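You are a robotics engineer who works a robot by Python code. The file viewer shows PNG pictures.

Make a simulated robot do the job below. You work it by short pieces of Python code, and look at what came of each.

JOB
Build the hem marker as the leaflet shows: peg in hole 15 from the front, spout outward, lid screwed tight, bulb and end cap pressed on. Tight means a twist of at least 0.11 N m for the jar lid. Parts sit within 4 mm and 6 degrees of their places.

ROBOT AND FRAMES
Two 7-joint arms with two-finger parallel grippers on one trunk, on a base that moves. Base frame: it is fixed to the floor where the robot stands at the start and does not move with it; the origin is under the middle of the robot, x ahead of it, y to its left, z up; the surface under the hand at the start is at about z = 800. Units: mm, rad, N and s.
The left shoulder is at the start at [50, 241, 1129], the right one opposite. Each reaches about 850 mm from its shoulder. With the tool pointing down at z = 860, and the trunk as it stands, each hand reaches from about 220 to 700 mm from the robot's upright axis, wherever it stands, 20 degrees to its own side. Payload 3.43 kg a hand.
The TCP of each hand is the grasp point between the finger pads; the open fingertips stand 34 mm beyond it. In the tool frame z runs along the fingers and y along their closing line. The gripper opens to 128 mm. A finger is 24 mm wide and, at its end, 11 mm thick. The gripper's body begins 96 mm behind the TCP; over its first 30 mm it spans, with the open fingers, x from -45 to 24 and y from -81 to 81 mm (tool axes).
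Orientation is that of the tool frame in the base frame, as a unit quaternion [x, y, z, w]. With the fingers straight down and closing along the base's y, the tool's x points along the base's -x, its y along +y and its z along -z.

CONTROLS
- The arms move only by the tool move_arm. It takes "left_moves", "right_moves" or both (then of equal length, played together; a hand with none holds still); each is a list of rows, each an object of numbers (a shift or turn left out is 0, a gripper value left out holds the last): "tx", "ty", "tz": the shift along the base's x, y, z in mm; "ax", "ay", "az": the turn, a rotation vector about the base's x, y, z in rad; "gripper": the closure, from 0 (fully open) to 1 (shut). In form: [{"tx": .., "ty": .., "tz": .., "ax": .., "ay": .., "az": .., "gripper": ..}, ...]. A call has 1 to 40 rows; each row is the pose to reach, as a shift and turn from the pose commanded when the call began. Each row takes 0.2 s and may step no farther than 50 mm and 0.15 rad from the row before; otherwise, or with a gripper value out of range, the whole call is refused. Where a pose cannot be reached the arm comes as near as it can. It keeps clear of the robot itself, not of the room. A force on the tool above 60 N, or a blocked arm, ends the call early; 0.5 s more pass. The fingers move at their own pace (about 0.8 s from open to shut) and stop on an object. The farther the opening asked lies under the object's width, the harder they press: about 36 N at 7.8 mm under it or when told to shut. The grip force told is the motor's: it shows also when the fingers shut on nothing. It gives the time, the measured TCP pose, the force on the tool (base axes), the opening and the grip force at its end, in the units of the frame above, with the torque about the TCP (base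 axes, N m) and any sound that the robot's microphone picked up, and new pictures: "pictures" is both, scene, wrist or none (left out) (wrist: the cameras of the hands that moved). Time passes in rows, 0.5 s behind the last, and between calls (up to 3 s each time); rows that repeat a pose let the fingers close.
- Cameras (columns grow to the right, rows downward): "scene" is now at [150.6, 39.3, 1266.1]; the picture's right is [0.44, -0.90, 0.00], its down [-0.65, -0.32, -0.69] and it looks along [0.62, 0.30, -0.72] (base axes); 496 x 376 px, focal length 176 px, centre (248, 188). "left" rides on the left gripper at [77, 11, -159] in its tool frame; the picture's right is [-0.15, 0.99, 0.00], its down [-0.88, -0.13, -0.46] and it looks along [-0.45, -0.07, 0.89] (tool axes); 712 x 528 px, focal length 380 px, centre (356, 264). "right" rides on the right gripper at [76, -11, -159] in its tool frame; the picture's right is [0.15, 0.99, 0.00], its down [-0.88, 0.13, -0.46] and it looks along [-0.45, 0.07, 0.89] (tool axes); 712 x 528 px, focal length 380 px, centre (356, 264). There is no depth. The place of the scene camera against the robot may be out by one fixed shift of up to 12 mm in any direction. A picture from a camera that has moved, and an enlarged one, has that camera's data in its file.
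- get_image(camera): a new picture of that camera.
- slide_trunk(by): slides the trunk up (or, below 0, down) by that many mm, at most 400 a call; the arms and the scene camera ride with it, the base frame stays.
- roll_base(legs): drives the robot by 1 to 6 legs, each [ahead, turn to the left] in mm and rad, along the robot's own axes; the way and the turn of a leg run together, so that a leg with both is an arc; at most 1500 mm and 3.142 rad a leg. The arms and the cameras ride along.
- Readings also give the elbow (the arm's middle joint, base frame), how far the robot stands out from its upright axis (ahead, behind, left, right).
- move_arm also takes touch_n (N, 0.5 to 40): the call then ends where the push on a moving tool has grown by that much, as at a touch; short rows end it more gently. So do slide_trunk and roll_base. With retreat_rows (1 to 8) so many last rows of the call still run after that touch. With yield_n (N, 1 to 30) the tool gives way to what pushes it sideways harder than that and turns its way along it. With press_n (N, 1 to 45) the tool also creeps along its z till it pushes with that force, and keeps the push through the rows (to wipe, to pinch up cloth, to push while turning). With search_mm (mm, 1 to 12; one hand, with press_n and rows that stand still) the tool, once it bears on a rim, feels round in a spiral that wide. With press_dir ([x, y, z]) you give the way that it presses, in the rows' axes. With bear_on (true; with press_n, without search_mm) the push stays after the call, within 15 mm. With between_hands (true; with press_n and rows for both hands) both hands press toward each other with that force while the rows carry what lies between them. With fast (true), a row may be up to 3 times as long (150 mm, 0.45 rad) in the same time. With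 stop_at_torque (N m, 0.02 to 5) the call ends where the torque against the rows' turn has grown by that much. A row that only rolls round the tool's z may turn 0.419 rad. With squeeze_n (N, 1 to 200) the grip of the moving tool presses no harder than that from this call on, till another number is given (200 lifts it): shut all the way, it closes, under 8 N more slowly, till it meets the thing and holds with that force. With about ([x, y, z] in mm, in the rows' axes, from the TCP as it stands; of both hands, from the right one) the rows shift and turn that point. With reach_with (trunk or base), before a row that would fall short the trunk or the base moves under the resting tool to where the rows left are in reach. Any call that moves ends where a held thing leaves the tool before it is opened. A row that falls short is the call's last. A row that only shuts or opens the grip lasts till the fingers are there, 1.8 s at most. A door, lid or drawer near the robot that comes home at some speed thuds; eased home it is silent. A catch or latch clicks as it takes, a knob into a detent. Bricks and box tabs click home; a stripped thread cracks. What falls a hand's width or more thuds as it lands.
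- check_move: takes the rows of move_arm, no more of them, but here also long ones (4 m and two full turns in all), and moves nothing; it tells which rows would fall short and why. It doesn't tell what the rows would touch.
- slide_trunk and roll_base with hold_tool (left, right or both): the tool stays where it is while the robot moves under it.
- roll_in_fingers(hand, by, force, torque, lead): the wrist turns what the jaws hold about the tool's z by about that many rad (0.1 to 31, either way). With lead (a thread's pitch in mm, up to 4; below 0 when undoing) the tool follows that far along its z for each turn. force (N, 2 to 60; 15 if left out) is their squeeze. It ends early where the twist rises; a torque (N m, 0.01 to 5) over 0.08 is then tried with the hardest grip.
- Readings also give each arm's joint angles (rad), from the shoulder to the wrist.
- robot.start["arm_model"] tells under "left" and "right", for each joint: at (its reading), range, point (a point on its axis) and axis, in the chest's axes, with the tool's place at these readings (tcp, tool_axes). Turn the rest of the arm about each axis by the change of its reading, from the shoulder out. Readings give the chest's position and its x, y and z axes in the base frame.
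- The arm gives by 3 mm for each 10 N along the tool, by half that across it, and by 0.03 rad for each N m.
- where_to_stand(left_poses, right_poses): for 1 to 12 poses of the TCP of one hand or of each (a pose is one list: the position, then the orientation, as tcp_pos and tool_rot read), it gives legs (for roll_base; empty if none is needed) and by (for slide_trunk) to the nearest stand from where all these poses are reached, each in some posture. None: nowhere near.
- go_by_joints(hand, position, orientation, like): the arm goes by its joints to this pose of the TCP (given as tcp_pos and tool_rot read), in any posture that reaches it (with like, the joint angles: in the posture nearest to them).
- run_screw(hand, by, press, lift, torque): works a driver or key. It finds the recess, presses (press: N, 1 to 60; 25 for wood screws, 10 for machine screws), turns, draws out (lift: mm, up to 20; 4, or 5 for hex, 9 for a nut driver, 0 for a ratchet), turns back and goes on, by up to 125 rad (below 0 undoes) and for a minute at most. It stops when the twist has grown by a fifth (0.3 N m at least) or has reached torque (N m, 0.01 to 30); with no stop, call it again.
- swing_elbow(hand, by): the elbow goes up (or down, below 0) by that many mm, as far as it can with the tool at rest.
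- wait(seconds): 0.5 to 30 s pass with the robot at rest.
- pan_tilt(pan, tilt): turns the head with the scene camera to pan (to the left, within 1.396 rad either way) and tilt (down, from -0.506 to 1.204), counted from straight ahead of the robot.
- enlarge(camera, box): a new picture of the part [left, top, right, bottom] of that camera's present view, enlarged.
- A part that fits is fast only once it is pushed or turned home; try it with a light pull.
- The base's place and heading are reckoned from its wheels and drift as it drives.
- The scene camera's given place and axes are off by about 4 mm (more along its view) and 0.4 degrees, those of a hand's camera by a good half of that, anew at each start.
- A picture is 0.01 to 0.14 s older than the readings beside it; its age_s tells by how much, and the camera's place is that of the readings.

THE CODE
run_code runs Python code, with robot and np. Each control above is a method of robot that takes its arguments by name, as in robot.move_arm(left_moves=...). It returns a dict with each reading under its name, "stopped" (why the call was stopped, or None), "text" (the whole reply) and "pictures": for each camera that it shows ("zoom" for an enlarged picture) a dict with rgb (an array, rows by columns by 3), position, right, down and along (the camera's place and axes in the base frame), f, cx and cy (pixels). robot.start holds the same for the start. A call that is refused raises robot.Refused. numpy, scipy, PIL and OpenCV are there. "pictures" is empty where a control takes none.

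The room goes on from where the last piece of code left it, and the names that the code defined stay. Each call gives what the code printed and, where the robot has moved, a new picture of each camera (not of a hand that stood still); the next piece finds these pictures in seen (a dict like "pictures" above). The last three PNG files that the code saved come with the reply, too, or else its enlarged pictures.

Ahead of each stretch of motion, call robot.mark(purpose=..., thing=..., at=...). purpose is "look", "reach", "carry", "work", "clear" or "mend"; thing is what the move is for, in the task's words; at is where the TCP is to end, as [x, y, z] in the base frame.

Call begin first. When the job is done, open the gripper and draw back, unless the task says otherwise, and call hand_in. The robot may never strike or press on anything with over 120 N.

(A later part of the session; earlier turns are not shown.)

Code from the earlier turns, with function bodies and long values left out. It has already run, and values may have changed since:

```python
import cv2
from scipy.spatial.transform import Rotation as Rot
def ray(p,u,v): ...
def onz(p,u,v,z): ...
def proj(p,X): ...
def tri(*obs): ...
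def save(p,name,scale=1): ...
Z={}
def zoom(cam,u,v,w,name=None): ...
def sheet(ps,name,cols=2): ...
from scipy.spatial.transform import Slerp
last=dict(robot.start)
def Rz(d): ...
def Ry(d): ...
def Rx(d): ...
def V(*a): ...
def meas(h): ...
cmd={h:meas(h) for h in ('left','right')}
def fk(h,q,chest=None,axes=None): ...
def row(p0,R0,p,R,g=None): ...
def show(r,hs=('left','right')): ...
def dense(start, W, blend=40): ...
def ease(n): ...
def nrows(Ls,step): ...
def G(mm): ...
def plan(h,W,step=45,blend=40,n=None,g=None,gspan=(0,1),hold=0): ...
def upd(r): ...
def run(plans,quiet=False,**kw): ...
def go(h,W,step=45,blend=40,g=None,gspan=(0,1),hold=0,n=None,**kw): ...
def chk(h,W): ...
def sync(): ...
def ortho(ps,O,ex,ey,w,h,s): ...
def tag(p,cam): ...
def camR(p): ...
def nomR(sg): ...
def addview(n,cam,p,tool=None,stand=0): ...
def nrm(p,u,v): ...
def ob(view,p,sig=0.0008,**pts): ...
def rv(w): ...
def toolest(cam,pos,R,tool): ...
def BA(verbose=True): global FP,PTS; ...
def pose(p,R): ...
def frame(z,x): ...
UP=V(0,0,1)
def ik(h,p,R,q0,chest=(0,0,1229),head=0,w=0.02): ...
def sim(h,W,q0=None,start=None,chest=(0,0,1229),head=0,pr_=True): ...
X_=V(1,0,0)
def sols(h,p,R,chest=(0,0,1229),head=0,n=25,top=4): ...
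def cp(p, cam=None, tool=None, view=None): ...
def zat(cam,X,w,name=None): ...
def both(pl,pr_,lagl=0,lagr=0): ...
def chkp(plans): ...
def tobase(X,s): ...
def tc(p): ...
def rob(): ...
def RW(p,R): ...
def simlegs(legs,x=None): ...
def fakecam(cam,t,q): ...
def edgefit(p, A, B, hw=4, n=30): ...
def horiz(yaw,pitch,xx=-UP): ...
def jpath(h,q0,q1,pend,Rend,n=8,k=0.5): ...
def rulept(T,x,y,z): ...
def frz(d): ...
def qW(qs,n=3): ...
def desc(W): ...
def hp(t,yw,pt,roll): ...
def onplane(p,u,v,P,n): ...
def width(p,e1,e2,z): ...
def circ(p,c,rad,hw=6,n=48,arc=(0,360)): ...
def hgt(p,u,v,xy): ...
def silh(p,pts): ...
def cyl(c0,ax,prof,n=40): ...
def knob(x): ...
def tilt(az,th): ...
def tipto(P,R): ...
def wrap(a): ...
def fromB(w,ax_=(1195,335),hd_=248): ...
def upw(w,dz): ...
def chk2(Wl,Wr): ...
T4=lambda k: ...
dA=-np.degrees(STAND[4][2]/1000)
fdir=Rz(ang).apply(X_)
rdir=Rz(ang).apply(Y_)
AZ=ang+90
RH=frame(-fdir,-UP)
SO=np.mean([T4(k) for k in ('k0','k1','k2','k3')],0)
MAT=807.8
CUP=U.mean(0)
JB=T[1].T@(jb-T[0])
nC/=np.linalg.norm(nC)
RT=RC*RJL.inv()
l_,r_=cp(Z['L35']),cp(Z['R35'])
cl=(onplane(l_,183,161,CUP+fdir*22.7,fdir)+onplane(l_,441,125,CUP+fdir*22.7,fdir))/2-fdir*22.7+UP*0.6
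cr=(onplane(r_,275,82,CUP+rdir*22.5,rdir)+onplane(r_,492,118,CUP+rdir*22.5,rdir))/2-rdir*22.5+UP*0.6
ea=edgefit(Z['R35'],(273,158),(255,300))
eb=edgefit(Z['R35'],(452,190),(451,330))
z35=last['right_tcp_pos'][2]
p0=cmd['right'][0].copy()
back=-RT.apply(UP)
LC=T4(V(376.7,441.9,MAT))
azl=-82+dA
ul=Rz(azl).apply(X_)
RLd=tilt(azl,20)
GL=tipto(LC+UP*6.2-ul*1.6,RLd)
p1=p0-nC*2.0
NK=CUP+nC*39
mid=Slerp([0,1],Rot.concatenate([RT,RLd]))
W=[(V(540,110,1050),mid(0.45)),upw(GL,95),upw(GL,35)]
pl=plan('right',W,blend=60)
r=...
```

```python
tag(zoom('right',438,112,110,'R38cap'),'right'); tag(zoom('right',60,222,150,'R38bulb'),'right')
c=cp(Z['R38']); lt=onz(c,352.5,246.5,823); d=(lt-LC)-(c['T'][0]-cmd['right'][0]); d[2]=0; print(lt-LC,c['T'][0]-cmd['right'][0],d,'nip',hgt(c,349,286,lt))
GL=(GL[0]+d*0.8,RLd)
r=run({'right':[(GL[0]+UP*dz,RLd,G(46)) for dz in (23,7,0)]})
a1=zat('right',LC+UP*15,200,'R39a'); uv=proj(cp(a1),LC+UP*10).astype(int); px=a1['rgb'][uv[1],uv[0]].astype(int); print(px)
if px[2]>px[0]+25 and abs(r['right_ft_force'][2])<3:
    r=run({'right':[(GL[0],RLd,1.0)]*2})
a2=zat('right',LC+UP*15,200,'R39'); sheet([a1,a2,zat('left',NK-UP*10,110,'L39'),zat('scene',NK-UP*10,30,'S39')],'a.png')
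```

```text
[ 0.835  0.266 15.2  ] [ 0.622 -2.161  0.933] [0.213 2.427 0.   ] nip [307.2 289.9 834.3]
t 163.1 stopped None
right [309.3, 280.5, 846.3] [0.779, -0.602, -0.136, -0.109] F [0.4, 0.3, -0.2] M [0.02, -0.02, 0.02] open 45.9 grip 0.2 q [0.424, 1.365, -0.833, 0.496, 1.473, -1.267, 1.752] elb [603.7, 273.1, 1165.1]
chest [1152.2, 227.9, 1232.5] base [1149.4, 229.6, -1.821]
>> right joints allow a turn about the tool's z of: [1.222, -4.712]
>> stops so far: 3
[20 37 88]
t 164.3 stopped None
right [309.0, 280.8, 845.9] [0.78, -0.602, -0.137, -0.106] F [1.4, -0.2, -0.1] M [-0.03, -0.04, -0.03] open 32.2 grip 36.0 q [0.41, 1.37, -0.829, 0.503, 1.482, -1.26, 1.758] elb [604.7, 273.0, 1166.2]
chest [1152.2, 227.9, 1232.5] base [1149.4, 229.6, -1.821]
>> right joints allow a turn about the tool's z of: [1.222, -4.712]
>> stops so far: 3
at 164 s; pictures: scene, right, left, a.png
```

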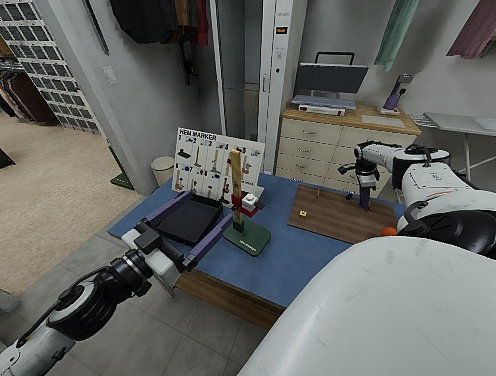

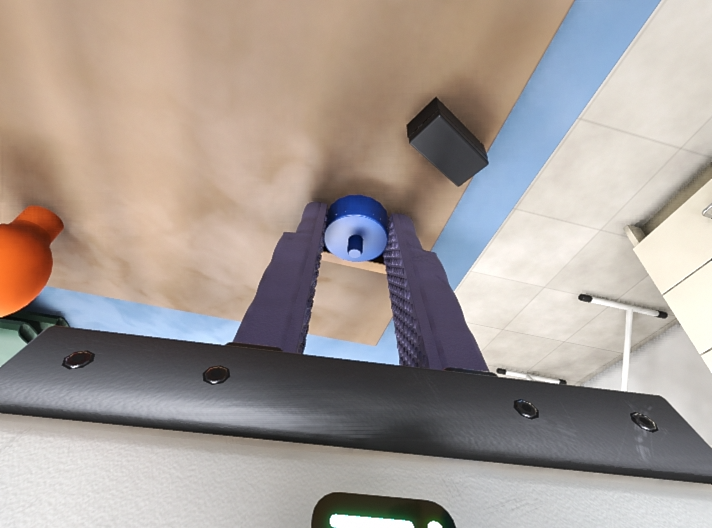

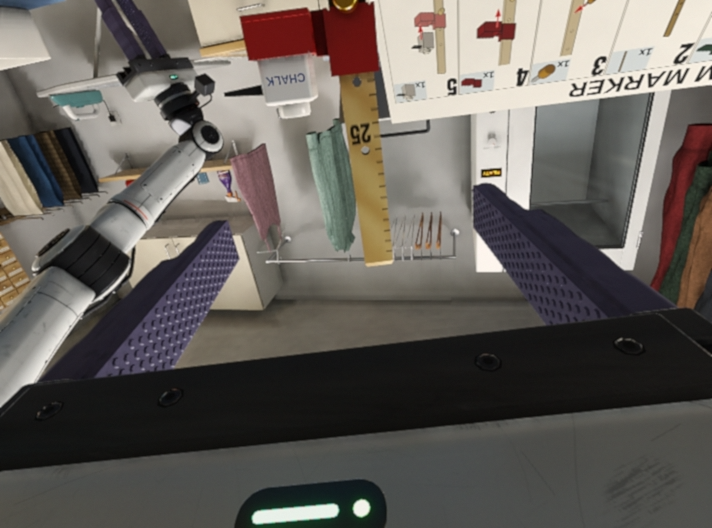

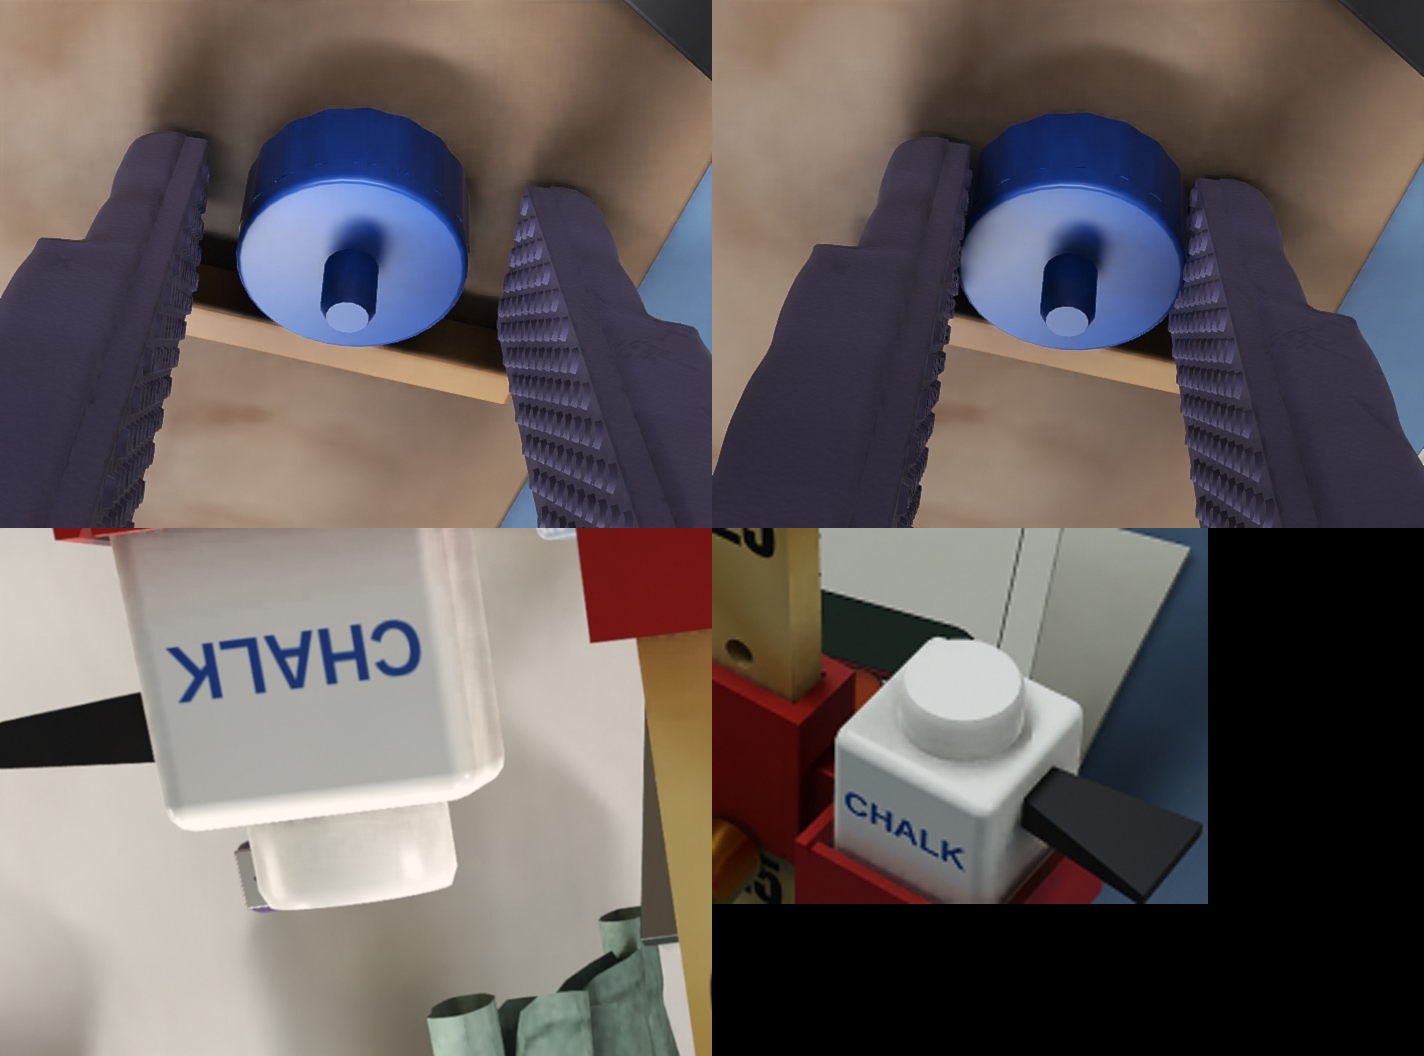

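```python
c=cp(Z['R39']); T=c['T']; lt=onz(c,360,266.5,823); LB=T[1].T@(lt-UP*15.2-T[0]); RLL=Rot.from_matrix(T[1]).inv()*Rz(azl); print('lid bottom in tool',LB,'nip',hgt(c,355,321,lt)-lt,'tip height',rulept(T,0,0,34)[2]-MAT)
l_,r_,s_=cp(Z['L39']),cp(Z['R37']),cp(Z['S39'])
NK,e=tri((r_,349,309),(s_,252,152),(l_,359,367)); print(NK,e,frz(NK-SO))
ea=edgefit(Z['L39'],(116,30),(163,270)); eb=edgefit(Z['L39'],(478,10),(503,220))
for e,ff in ((ea,16),(eb,-16)):
    A_,B_=[frz(onplane(l_,*uv,NK+fdir*ff,fdir)-NK) for uv in e]; print(A_,B_,(B_[1]-A_[1])/(B_[2]-A_[2]))
ea=edgefit(Z['R37'],(274,50),(256,155)); eb=edgefit(Z['R37'],(487,85),(481,190))
for e in (ea,eb):
    A_,B_=[frz(onplane(r_,*uv,NK+rdir*16,rdir)-NK) for uv in e]; print(A_,B_,(B_[0]-A_[0])/(B_[2]-A_[2]))
print('rim',frz(onplane(r_,250,14,CUP+rdir*22.5,rdir)-onplane(r_,524,62,CUP+rdir*22.5,rdir)))
nC=UP+0.027*rdir+0.003*fdir; nC/=np.linalg.norm(nC); LEAN=Rot.from_rotvec(np.cross(UP,nC))
def lidpose(phi,h,P=None):
    R=LEAN*Rz(AZ+phi)*RLL.inv(); return ((NK if P is None else P)+nC*h-R.apply(LB),R)
W=[upw(GL,70),(V(450,190,1010),tilt(0,20)),(V(620,20,1090),tilt(85,20)),lidpose(55,36),lidpose(55,6)]
pl=plan('right',W,blend=60,step=45)
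for x in pl[-9:]: print(frz(x[0]+x[1].apply(LB)-NK))
chkp({'right':pl+[(*lidpose(ph,-10),None) for ph in (55,20,-20,-55)]})
```

```text
lid bottom in tool [ 3.694  0.052 39.137] nip [ 0.147  0.065 11.3  ] tip height 6.088013150070083
[ 705.3  -75.2 1016.3] [0.1, 0.3, 0.2] [  1.25  51.2  152.28]
[ 16.    15.99 -38.35] [ 16.    16.89 -14.32] 0.037453183520599266
[-16.   -19.9  -35.56] [-16.   -19.1  -12.59] 0.03482803656943827
[-18.57  16.   -38.67] [-18.25  16.   -13.66] 0.012794882047181138
[ 17.15  16.   -39.27] [ 17.42  16.   -14.45] 0.010878323932312776
rim [-45.65  -0.     0.08]
[-84.81  69.73  35.1 ]
[-71.11  58.42  35.76]
[-57.82  47.49  35.81]
[-44.59  36.73  35.86]
[-31.41  26.11  35.9 ]
[-18.32  15.64  35.94]
[-5.34  5.3  35.97]
[ 0.06  0.58 21.48]
[0.02 0.16 6.  ]
36 right hand would fall short: row 26, 27, 28, 29, 30, 31, 32, 33, 34 (row 26: joint 2, 7 at its end (1 is at the shoulder); short by 9.0 mm and 2.758 rad; another posture of the arm reaches the last pose; with reach_with the robot looks for a place from which the rows are in reach)
at 164 s; pictures: scene
```

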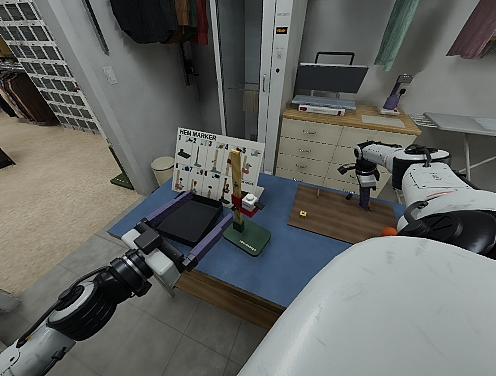

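```python
nC=UP+0.036*rdir+0.010*fdir; nC/=np.linalg.norm(nC); LEAN=Rot.from_rotvec(np.cross(UP,nC))
for ph0 in (55,45,35):
    for nm_,Wv in (('late',[(V(450,190,1010),tilt(0,20)),(V(620,20,1090),tilt(75,20))]),('early',[(V(400,170,980),tilt(10,20)),(V(540,0,1080),tilt(110,20))])):
        W=[upw(GL,70)]+Wv+[lidpose(ph0,36),lidpose(ph0,6)]
        pl=plan('right',W,blend=60,step=45); print(ph0,nm_,end=' ')
        chkp({'right':pl+[(*lidpose(ph,-10),None) for ph in (ph0,0,-55,0,ph0)]})
```

```text
55 late 37 right hand would fall short: row 26, 27, 28, 29, 30, 31, 32, 33, 34, 37 (row 26: joint 2, 7 at its end (1 is at the shoulder); short by 8.0 mm and 2.81 rad; another posture of the arm reaches the last pose; with reach_with the robot looks for a place from which the rows are in reach)
55 early 37 right hand would fall short: row 26, 27, 28, 29, 30, 31, 32, 33, 34, 37 (row 26: joint 2, 5, 7 at its end (1 is at the shoulder); short by 9.0 mm and 2.182 rad; another posture of the arm reaches the last pose; with reach_with the robot looks for a place from which the rows are in reach)
45 late 36 right hand would fall short: row 27, 28, 29, 30, 31, 32, 33, 36 (row 27: joint 2, 7 at its end (1 is at the shoulder); short by 9.0 mm and 2.81 rad; another posture of the arm reaches the last pose; with reach_with the robot looks for a place from which the rows are in reach)
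45 early 37 right hand would fall short: row 26, 27, 28, 29, 30, 31, 32, 33, 34, 37 (row 26: joint 2, 5, 7 at its end (1 is at the shoulder); short by 8.0 mm and 2.199 rad; another posture of the arm reaches the last pose; with reach_with the robot looks for a place from which the rows are in reach)
35 late 34 right hand would fall short: row 26, 27, 28, 29, 30, 31, 34 (row 26: joint 2, 7 at its end (1 is at the shoulder); short by 12.0 mm and 2.88 rad; another posture of the arm reaches the last pose; with reach_with the robot looks for a place from which the rows are in reach)
35 early 37 right hand would fall short: row 26, 27, 28, 29, 30, 31, 32, 33, 34, 37 (row 26: joint 2, 5, 7 at its end (1 is at the shoulder); short by 8.0 mm and 2.199 rad; another posture of the arm reaches the last pose; with reach_with the robot looks for a place from which the rows are in reach)
at 164 s; pictures: scene
```

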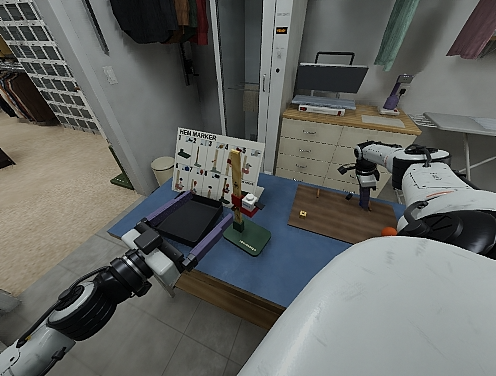

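```python
def rows_(h,pl):
    out=[]; prev=np.zeros(3)
    for x in pl:
        o_=row(*cmd[h],*x); w=V(o_['ax'],o_['ay'],o_['az']); n=np.linalg.norm(w)
        if n>1e-6:
            w2=w*(1-2*np.pi/n)
            if np.linalg.norm(w2-prev)<np.linalg.norm(w-prev): w=w2
        o_.update(ax=float(w[0]),ay=float(w[1]),az=float(w[2])); prev=w; out.append(o_)
    return out
def chkp(plans):
    n=len(next(iter(plans.values()))); idx=np.unique(np.linspace(0,n-1,min(n,40)).round().astype(int))
    r=robot.check_move(**{h+'_moves':rows_(h,[pl[i] for i in idx]) for h,pl in plans.items()}); print(n,r['text']); return 'every row' in r['text']
def run(plans,quiet=False,**kw):
    n=len(next(iter(plans.values()))); r=None
    for a in range(0,n,40):
        r=upd(robot.move_arm(**{h+'_moves':rows_(h,pl[a:a+40]) for h,pl in plans.items()},**kw))
        for h,pl in plans.items():
            e=pl[a:a+40][-1]; m=meas(h)
            if r['stopped'] or 'press_n' in kw or 'yield_n' in kw or np.linalg.norm(m[0]-e[0])>8 or (m[1]*e[1].inv()).magnitude()>0.04: cmd[h]=m
            else: cmd[h]=(e[0].copy(),e[1])
        if r['stopped']: break
    if not quiet: show(r,tuple(plans))
    return r
W=[upw(GL,70),(V(430,190,1000),tilt(0,20)),(V(600,30,1085),tilt(95,20)),lidpose(55,36),lidpose(55,6)]
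pl=plan('right',W,blend=60,step=45)
if chkp({'right':pl+[(*lidpose(ph,-10),None) for ph in (55,0,-55,0,55)]}):
    robot.mark(purpose='carry',thing='lid',at=lidpose(55,-8)[0].round().tolist())
    r=run({'right':pl})
    sheet([zat('left',NK+UP*5,130,'L40'),zat('right',NK+UP*5,200,'R40'),zat('scene',NK+UP*5,36,'S40')],'a.png')
```

```text
37 every row is in reach
t 171.2 stopped None
right [698.2, -67.7, 1060.0] [0.338, 0.924, -0.082, 0.161] F [0.1, -1.2, -0.7] M [-0.04, -0.02, 0.02] open 32.2 grip 36.2 q [0.672, 1.497, -0.469, 1.993, 1.785, -1.466, -0.646] elb [598.0, 286.7, 1219.9]
chest [1152.2, 227.9, 1232.7] base [1149.4, 229.6, -1.821]
>> right joints allow a turn about the tool's z of: [3.665, -2.269]
>> stops so far: 3
at 171 s; pictures: scene, right, left, a.png
```

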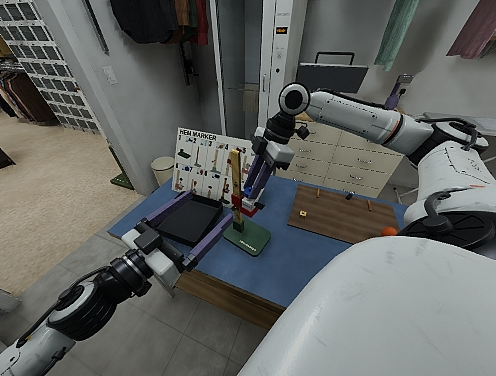

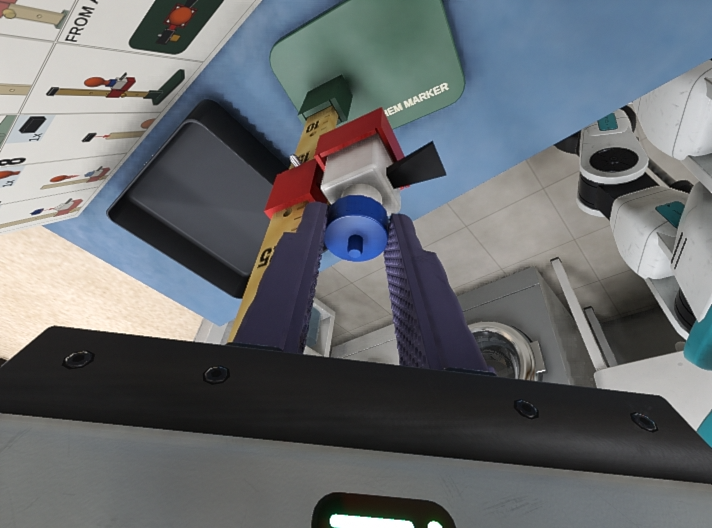

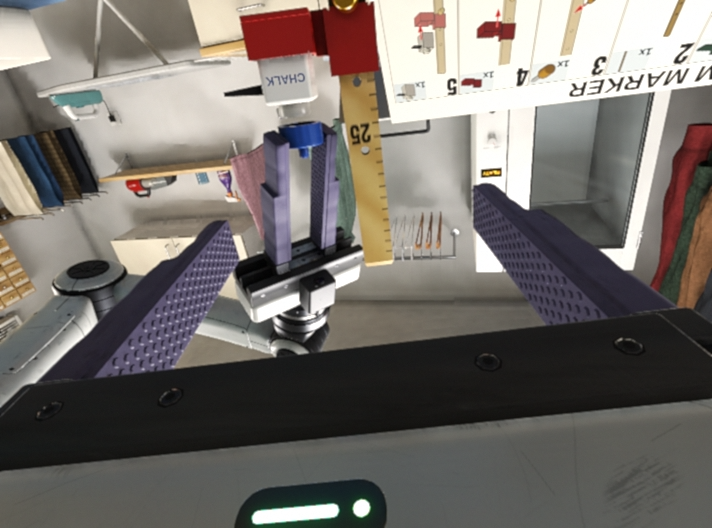

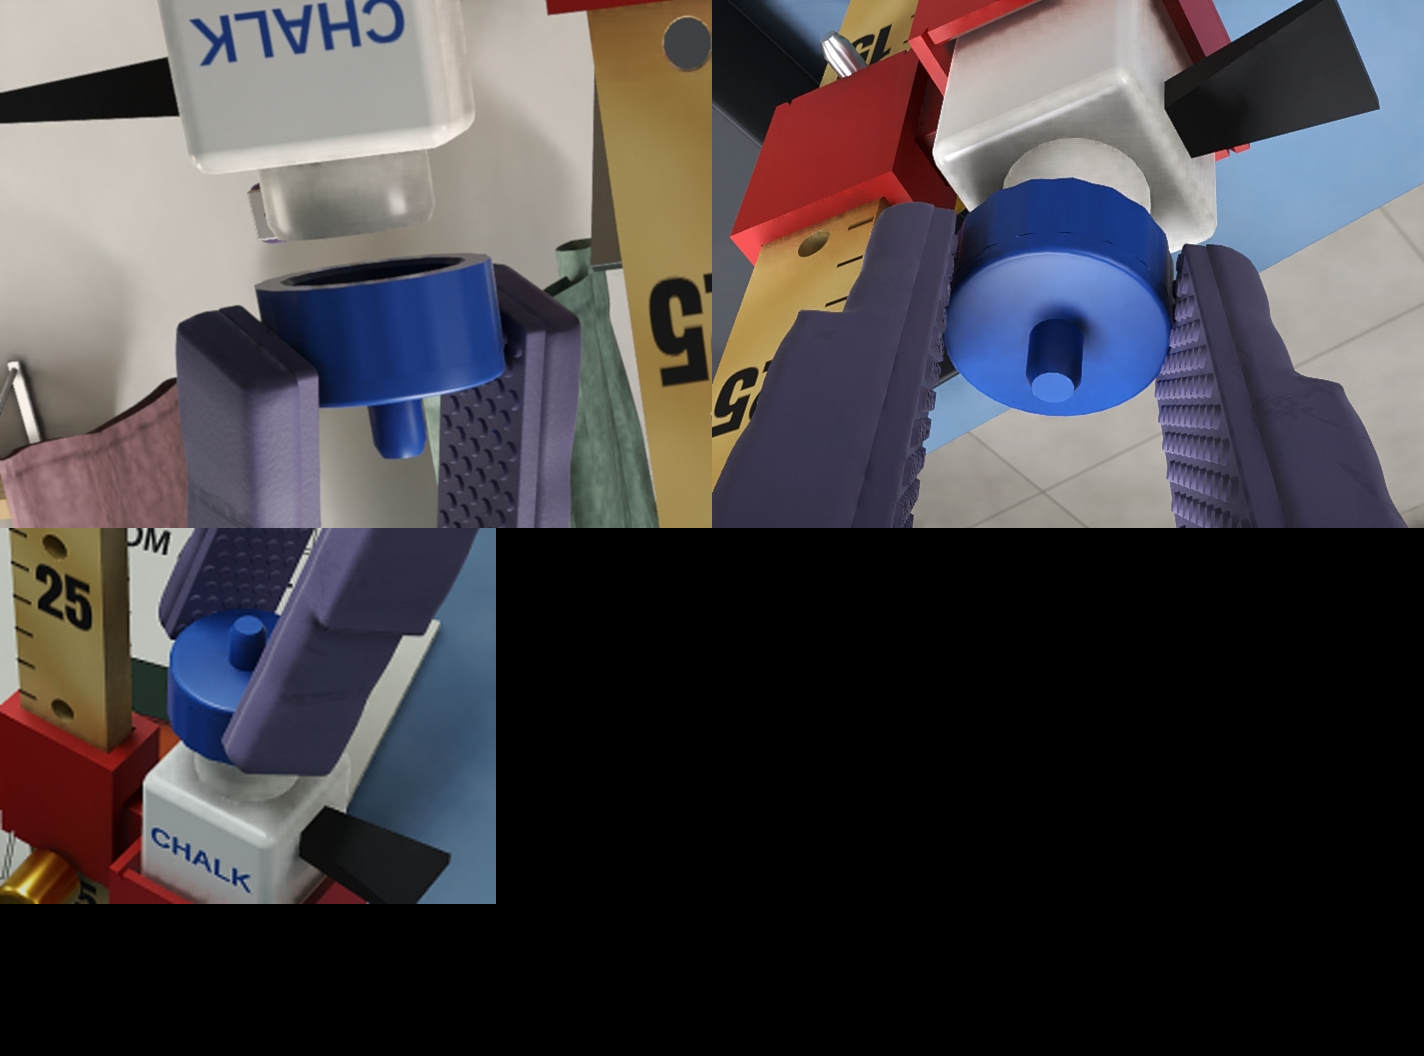

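```python
l_,r_,s_=cp(Z['L40']),cp(Z['R40']),cp(Z['S40'])
npt,e=tri((l_,401,455),(r_,341,387),(s_,247,96)); print('nipple',e,frz(npt-nC*26.5-NK))
print('left only',frz(onplane(l_,373,272,NK,fdir)-onplane(l_,352,228,NK,fdir)),'neck',frz(onplane(l_,352,228,NK,fdir)-NK))
print('lid rim slope',frz(onplane(l_,256,288,NK,fdir)-onplane(l_,491,258,NK,fdir)))
print('kin',frz(rulept(r_['T'],*LB)-NK))
def overlay(p,c,things,col=(255,255,0)):
    im=np.asarray(p['rgb']).astype(np.uint8).copy()
    for pts in things:
        for x in pts:
            uv=proj(c,x); cv2.circle(im,(int(round(uv[0]*4-2)),int(round(uv[1]*4-2))),4,col,-1,cv2.LINE_AA,2)
    return dict(rgb=im)
th=[cyl(NK,nC,[(-10,12),(0,11)],60),cyl(rulept(r_['T'],*LB),nC,[(0,16.6),(26.5,2.7)],40)]
sheet([overlay(Z['L40'],l_,th),overlay(Z['R40'],r_,th),overlay(Z['S40'],s_,th)],'a.png')
```

```text
nipple [0.5, 0.9, 0.4] [ 0.19 -1.51  5.42]
left only [ 0.   -1.7   6.25] neck [-0.   -0.44  0.1 ]
lid rim slope [-0.   34.35 -0.92]
kin [-0.77 -0.33  5.82]
at 171 s; pictures: a.png
```

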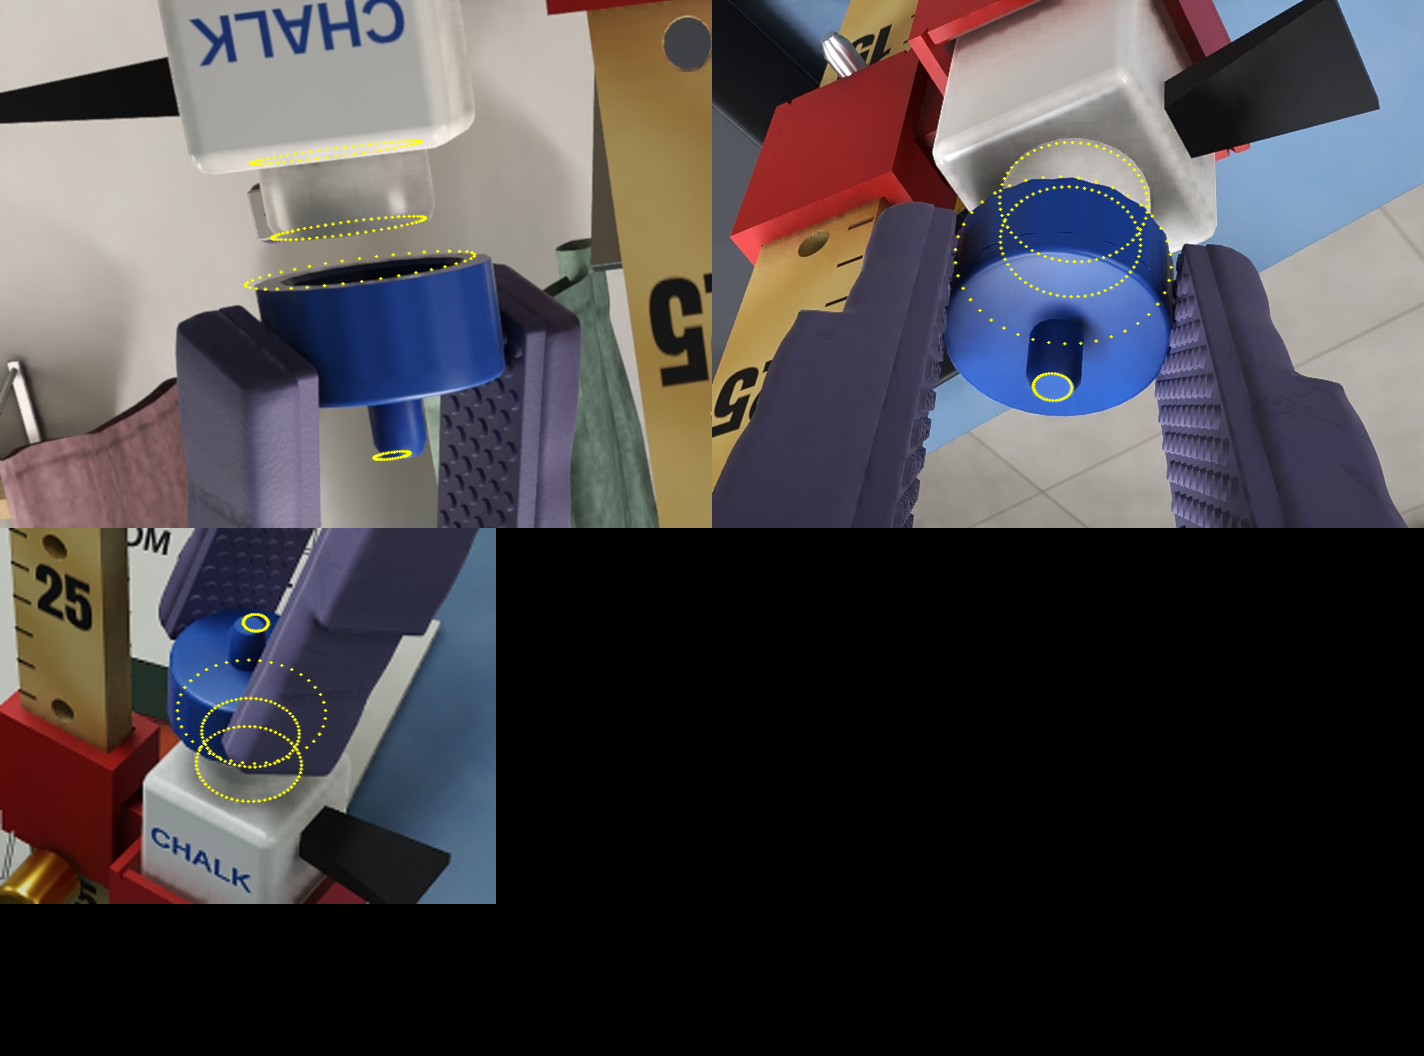

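```python
OFF=rdir*1.4-fdir*0.4; z40=last['right_tcp_pos'][2]
r=run({'right':[(*lidpose(55,h,NK+OFF),None) for h in (3.5,0.5,-2,-4,-6,-8,-10,-12)]},touch_n=4); print(z40-r['right_tcp_pos'][2])
sheet([zat('left',NK+UP*5,130,'L41'),zat('right',NK+UP*5,200,'R41')],'a.png')
print('kin',frz(rulept(cp(Z['R41'])['T'],*LB)-NK))
```

```text
t 172.9 stopped stopped in row 6 (right hand): the force on the tool changed by as much as was asked; the commanded pose now lies on the row's line, as far along as the tool got
right [698.9, -67.9, 1051.3] [0.339, 0.924, -0.081, 0.16] F [0.0, 0.4, -0.6] M [0.02, 0.02, 0.01] open 32.2 grip 35.8 q [0.648, 1.51, -0.483, 1.998, 1.782, -1.431, -0.654] elb [599.5, 288.7, 1221.5]
chest [1152.2, 228.0, 1232.6] base [1149.4, 229.6, -1.821]
>> right joints allow a turn about the tool's z of: [3.665, -2.269]
>> stops so far: 3
>> stopped in row 6 (right hand): the force on the tool changed by as much as was asked; the commanded pose now lies on the row's line, as far along as the tool got
8.700000000000045
kin [ 0.27 -0.58 -3.23]
at 173 s; pictures: scene, right, left, a.png
```

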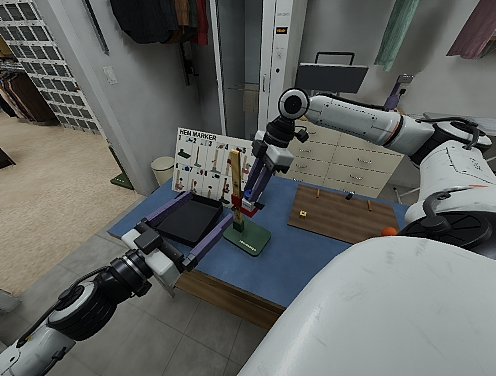

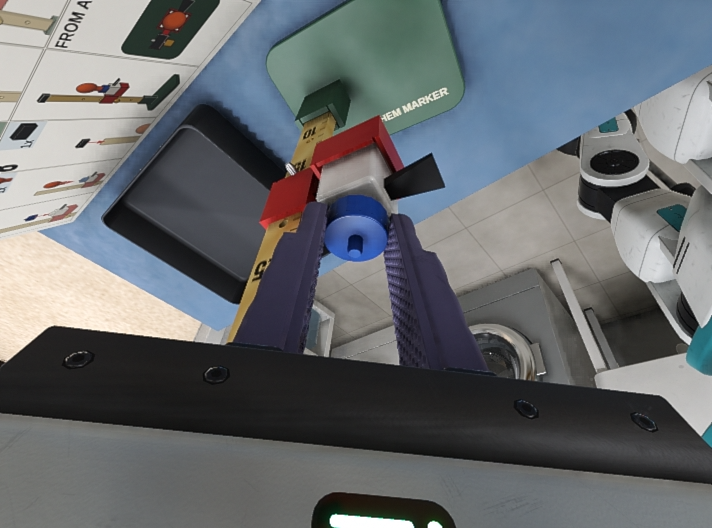

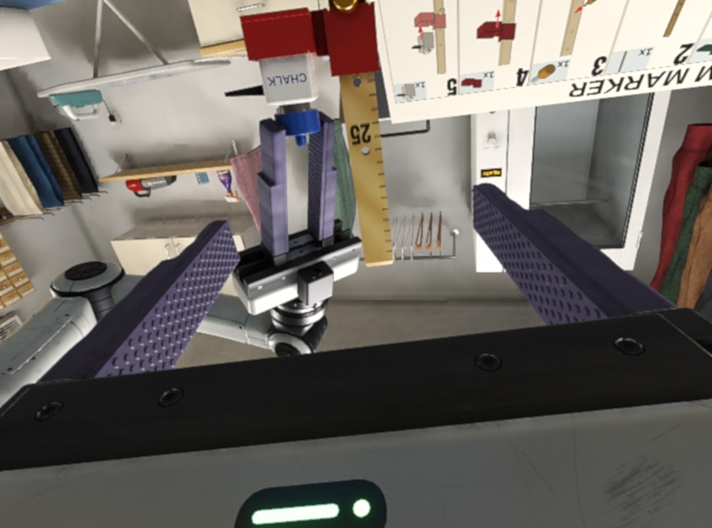

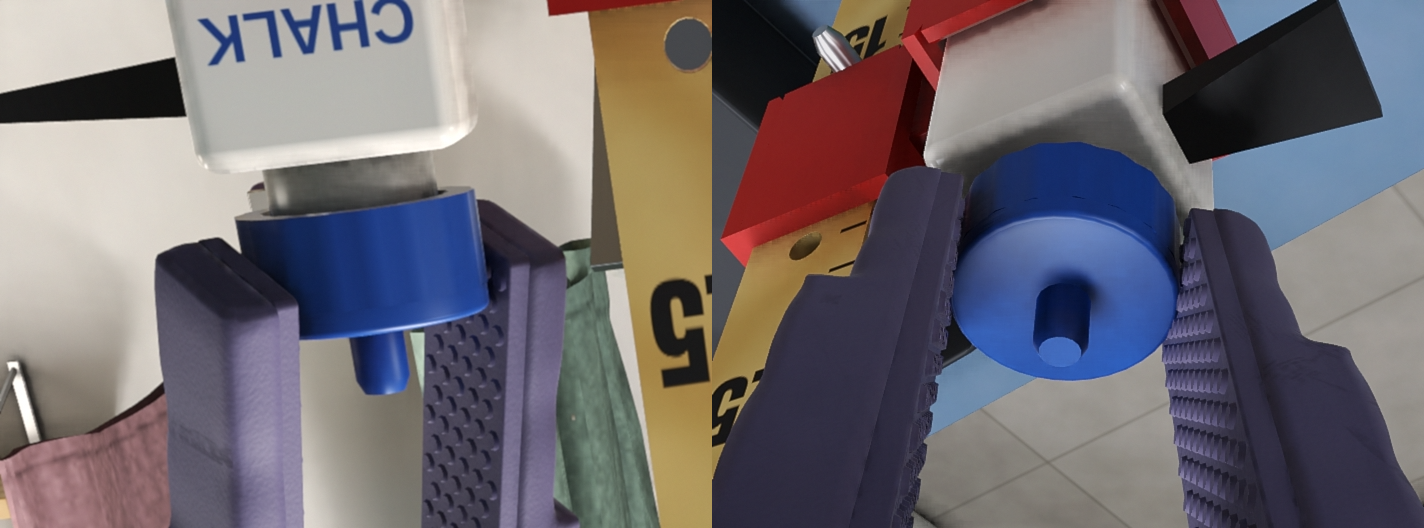

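```python
AXP=NK+OFF; hcur=-3.2; cmd['right']=lidpose(55,hcur,AXP)
def stroke(a,b,h,g=None,step=8.0):
    n=nrows(abs(b-a),step); return [(*lidpose(a+(b-a)*x,h,AXP),g) for x in ease(n)[0]]
def lidstate(name):
    l=zat('left',NK+UP*2,130,'L'+name); rr=zat('right',NK+UP*0,200,'R'+name); T=cp(rr)['T']
    zz=T[1][:,0]; print('kin',frz(rulept(T,*LB)-NK),'phi',(np.degrees(np.arctan2(zz[1],zz[0]))-AZ).round(1)); return [l,rr]
robot.mark(purpose='work',thing='lid',at=lidpose(-55,-5,AXP)[0].round().tolist())
r=run({'right':stroke(55,-55,hcur)},press_n=3,press_dir=(-nC).tolist(),stop_at_torque=0.18)
sheet(lidstate('42'),'a.png')
```

```text
t 176.6 stopped None
right [715.6, -67.7, 1050.0] [0.951, 0.246, -0.181, 0.058] F [1.0, -0.4, 3.4] M [-0.04, -0.02, 0.05] open 32.2 grip 35.7 q [0.859, 1.108, -0.613, 2.288, 1.115, -2.033, 1.658] elb [606.7, 186.4, 1146.8]
chest [1152.4, 228.1, 1232.7] base [1149.4, 229.6, -1.821]
>> right joints allow a turn about the tool's z of: [1.222, -4.712]
>> stops so far: 3
kin [ 0.35  0.43 -4.36] phi -56.0
at 177 s; pictures: scene, right, left, a.png
```

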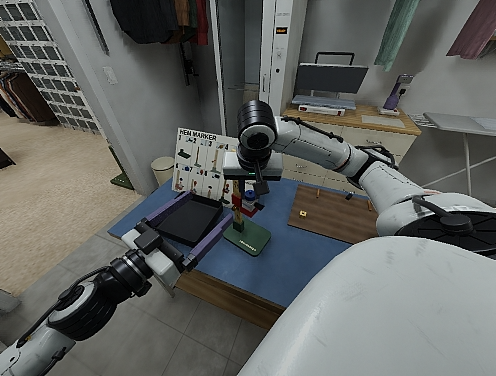

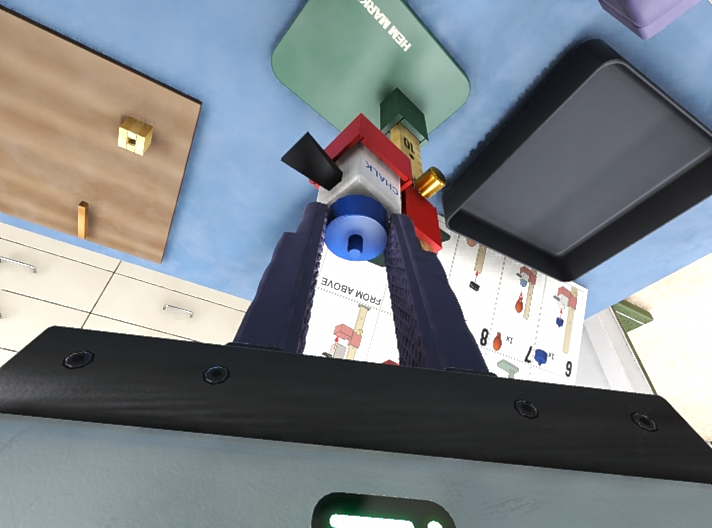

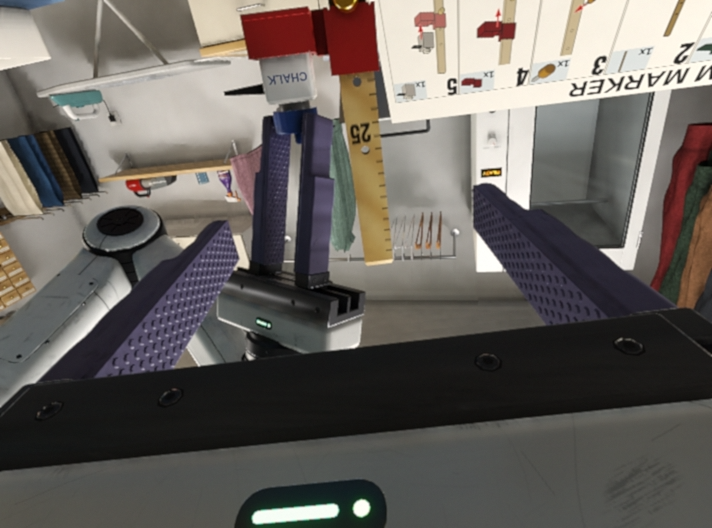

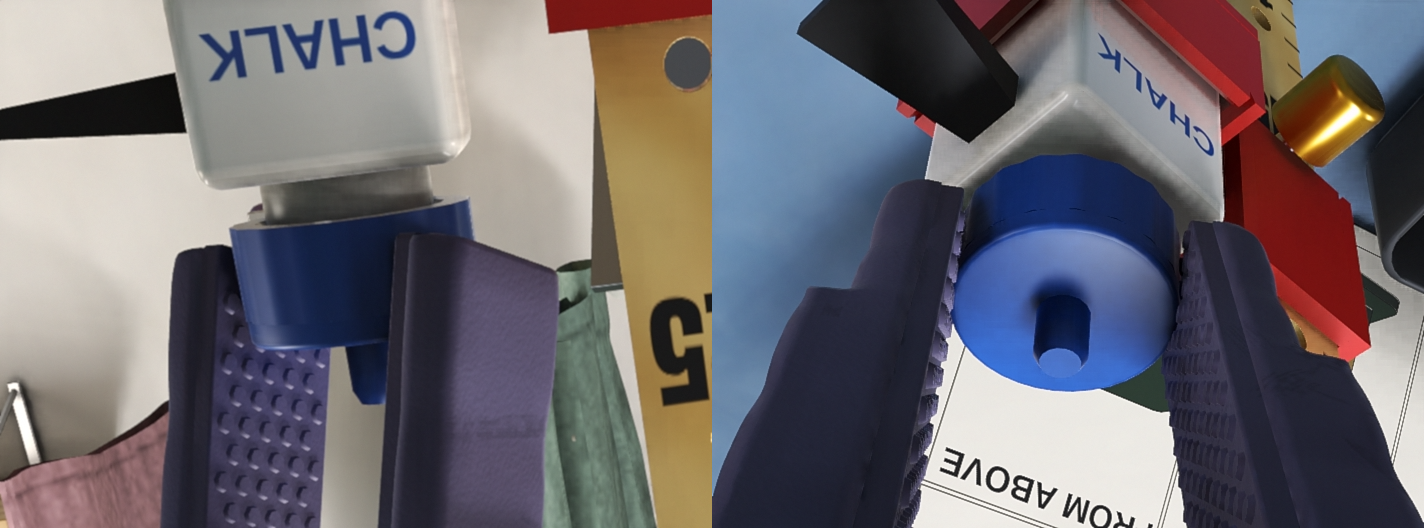

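```python
def resync(phi):
    # the commanded height after a pressed call is read from the free hand
    global hcur
    p=tag(robot.get_image(camera='right')['pictures']['right'],'right'); hcur=float((rulept(cp(p)['T'],*LB)-NK)@nC); cmd['right']=lidpose(phi,hcur,AXP); return hcur
cmd['right']=lidpose(-55,-5.6,AXP)
robot.mark(purpose='work',thing='lid',at=lidpose(-50,-6,AXP)[0].round().tolist())
r=run({'right':[(*lidpose(-55,-5.6,AXP),G(41))]+stroke(-55,58,-4.2)})
print(resync(58)); A_=lidstate('43')
r=run({'right':[(*lidpose(58,-4.2,AXP),1.0)]*2})
r=run({'right':stroke(58,-50,-4.2)},press_n=3,press_dir=(-nC).tolist(),stop_at_torque=0.18)
sheet(A_+lidstate('44'),'a.png')
```

```text
t 180.8 stopped None
right [698.3, -69.0, 1051.5] [0.313, 0.932, -0.076, 0.164] F [-1.0, 0.7, -0.3] M [-0.01, -0.02, 0.02] open 41.5 grip 0.1 q [0.789, 1.504, -0.625, 1.976, 1.801, -1.443, -0.719] elb [597.9, 287.2, 1216.5]
chest [1151.9, 228.9, 1230.6] base [1149.4, 229.6, -1.821]
>> right joints allow a turn about the tool's z of: [3.665, -2.269]
>> stops so far: 3
-3.392947849732715
kin [-0.16 -0.74 -3.37] phi 58.5
t 181.8 stopped None
right [697.1, -67.4, 1048.9] [0.313, 0.932, -0.075, 0.165] F [0.7, 0.3, -0.5] M [-0.01, -0.03, 0.05] open 32.8 grip 36.4 q [0.787, 1.504, -0.625, 1.976, 1.801, -1.44, -0.721] elb [597.9, 287.2, 1216.5]
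chest [1151.9, 228.8, 1230.6] base [1149.4, 229.6, -1.821]
>> right joints allow a turn about the tool's z of: [3.665, -2.269]
>> stops so far: 3
t 185.4 stopped None
right [713.3, -69.2, 1048.4] [0.939, 0.287, -0.178, 0.066] F [0.4, -1.3, 2.9] M [-0.12, 0.05, 0.06] open 32.8 grip 36.2 q [0.885, 1.173, -0.651, 2.302, 1.152, -1.948, 1.583] elb [606.2, 204.2, 1159.9]
chest [1152.0, 228.9, 1230.7] base [1149.4, 229.6, -1.821]
>> right joints allow a turn about the tool's z of: [1.396, -4.538]
>> stops so far: 3
kin [-0.75 -0.85 -5.58] phi -51.0
at 185 s; pictures: scene, right, a.png
```

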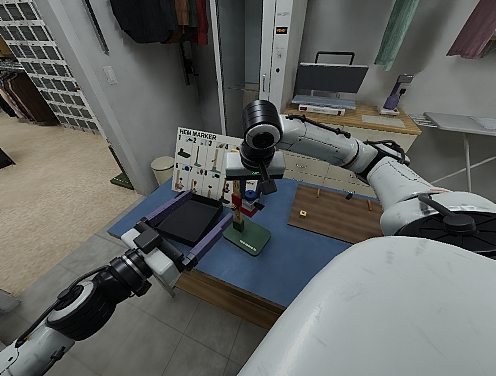

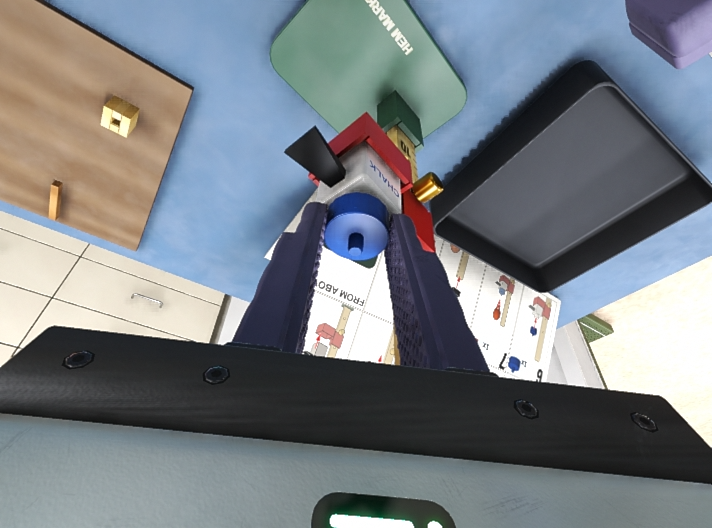

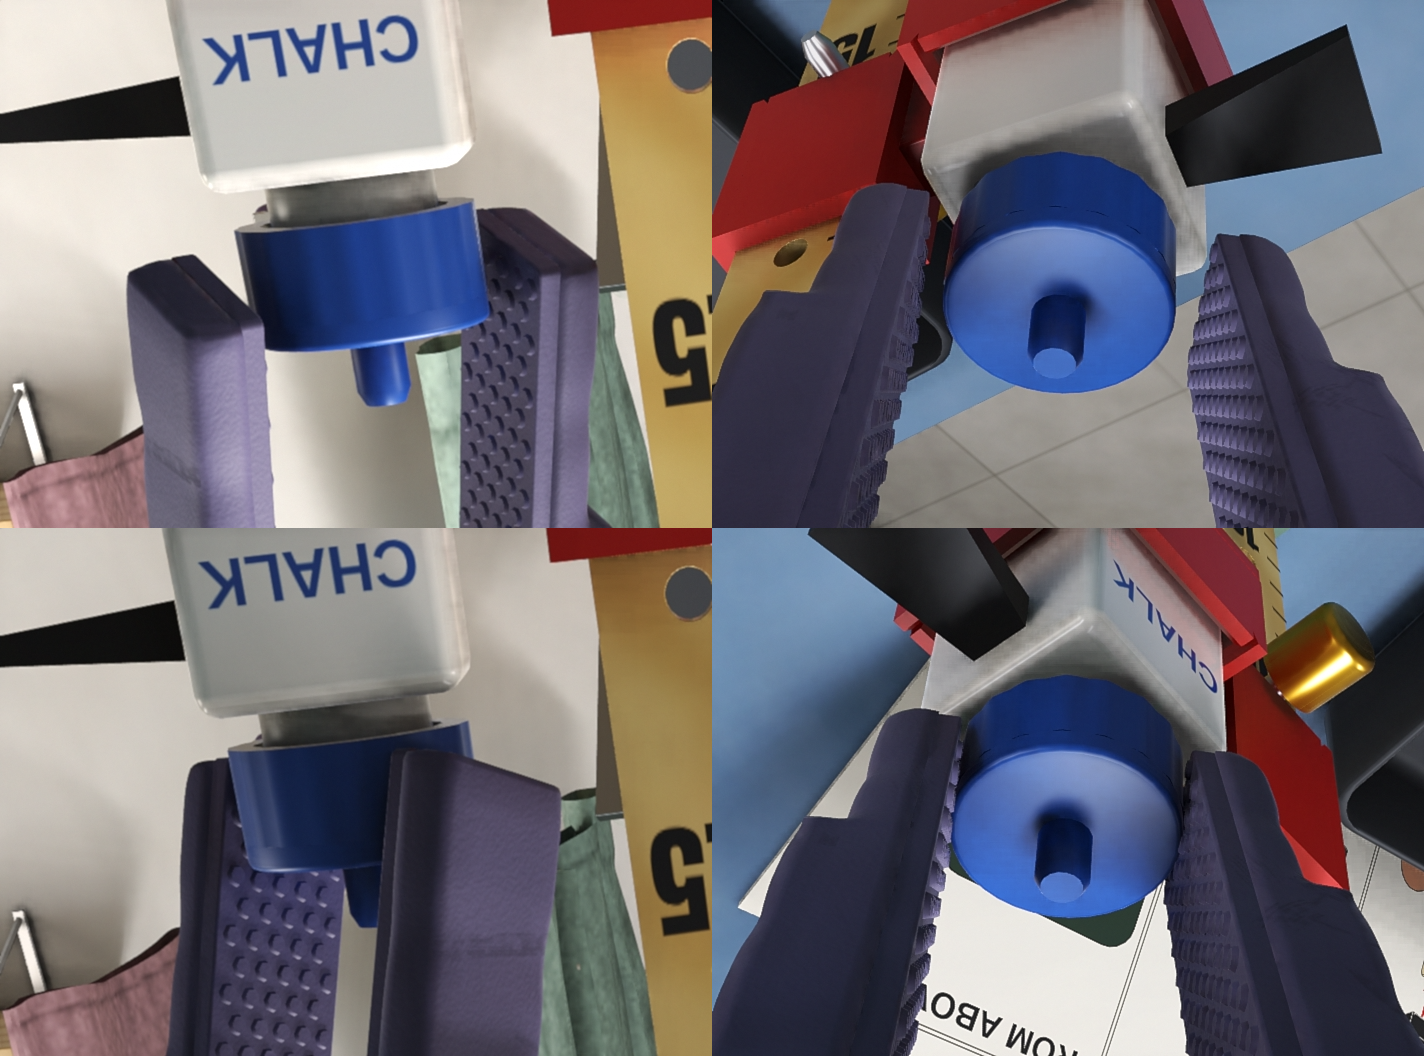

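```python
cmd['right']=lidpose(-50,-6.6,AXP)
LH=V(SO[0],SO[1],963)+fdir*22+rdir*26.5
pl2=plan('left',[(LH+fdir*75,RH),(LH,RH)],n=15,g=G(108))
pr2=[(*lidpose(-50,-6.6,AXP),G(41))]+stroke(-50,58,-5.6)
B=both(pl2,pr2)
T_={'left':B['left']+[B['left'][-1]]*2,'right':B['right']+[(*lidpose(0,-6,AXP),None),(*lidpose(-50,-8,AXP),None)]}
if chkp(T_):
    robot.mark(purpose='work',thing='lid',at=lidpose(58,-5.6,AXP)[0].round().tolist())
    r=run(B); print(resync(58))
    l=zat('left',V(SO[0],SO[1],985)+rdir*27+fdir*10,330,'L45'); rr=zat('right',NK,330,'R45'); sheet([l,rr],'a.png')
    c=cp(l); print(frz(c['T'][0]-SO))
```

```text
19 every row is in reach
t 189.0 stopped None
left [722.8, -102.2, 966.4] [-0.705, 0.032, 0.708, 0.031] F [-0.6, -0.4, -0.4] M [0.02, -0.02, 0.0] open 107.6 grip 0.2 q [0.784, -0.168, -1.375, 1.045, -0.283, 0.255, 1.009] elb [1252.0, -70.8, 1019.6]
right [698.6, -68.2, 1048.0] [0.313, 0.932, -0.073, 0.166] F [0.3, -0.1, 0.2] M [0.0, -0.02, -0.02] open 40.8 grip 0.1 q [0.798, 1.504, -0.648, 1.976, 1.801, -1.433, -0.723] elb [596.3, 283.0, 1220.2]
chest [1151.3, 228.2, 1231.6] base [1149.4, 229.6, -1.821]
>> left joints allow a turn about the tool's z of: [3.316, -2.793]
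>> right joints allow a turn about the tool's z of: [3.665, -2.269]
>> stops so far: 3
-6.301066998747541
[ 22.04  25.72 101.92]
at 189 s; pictures: scene, right, left, a.png
```

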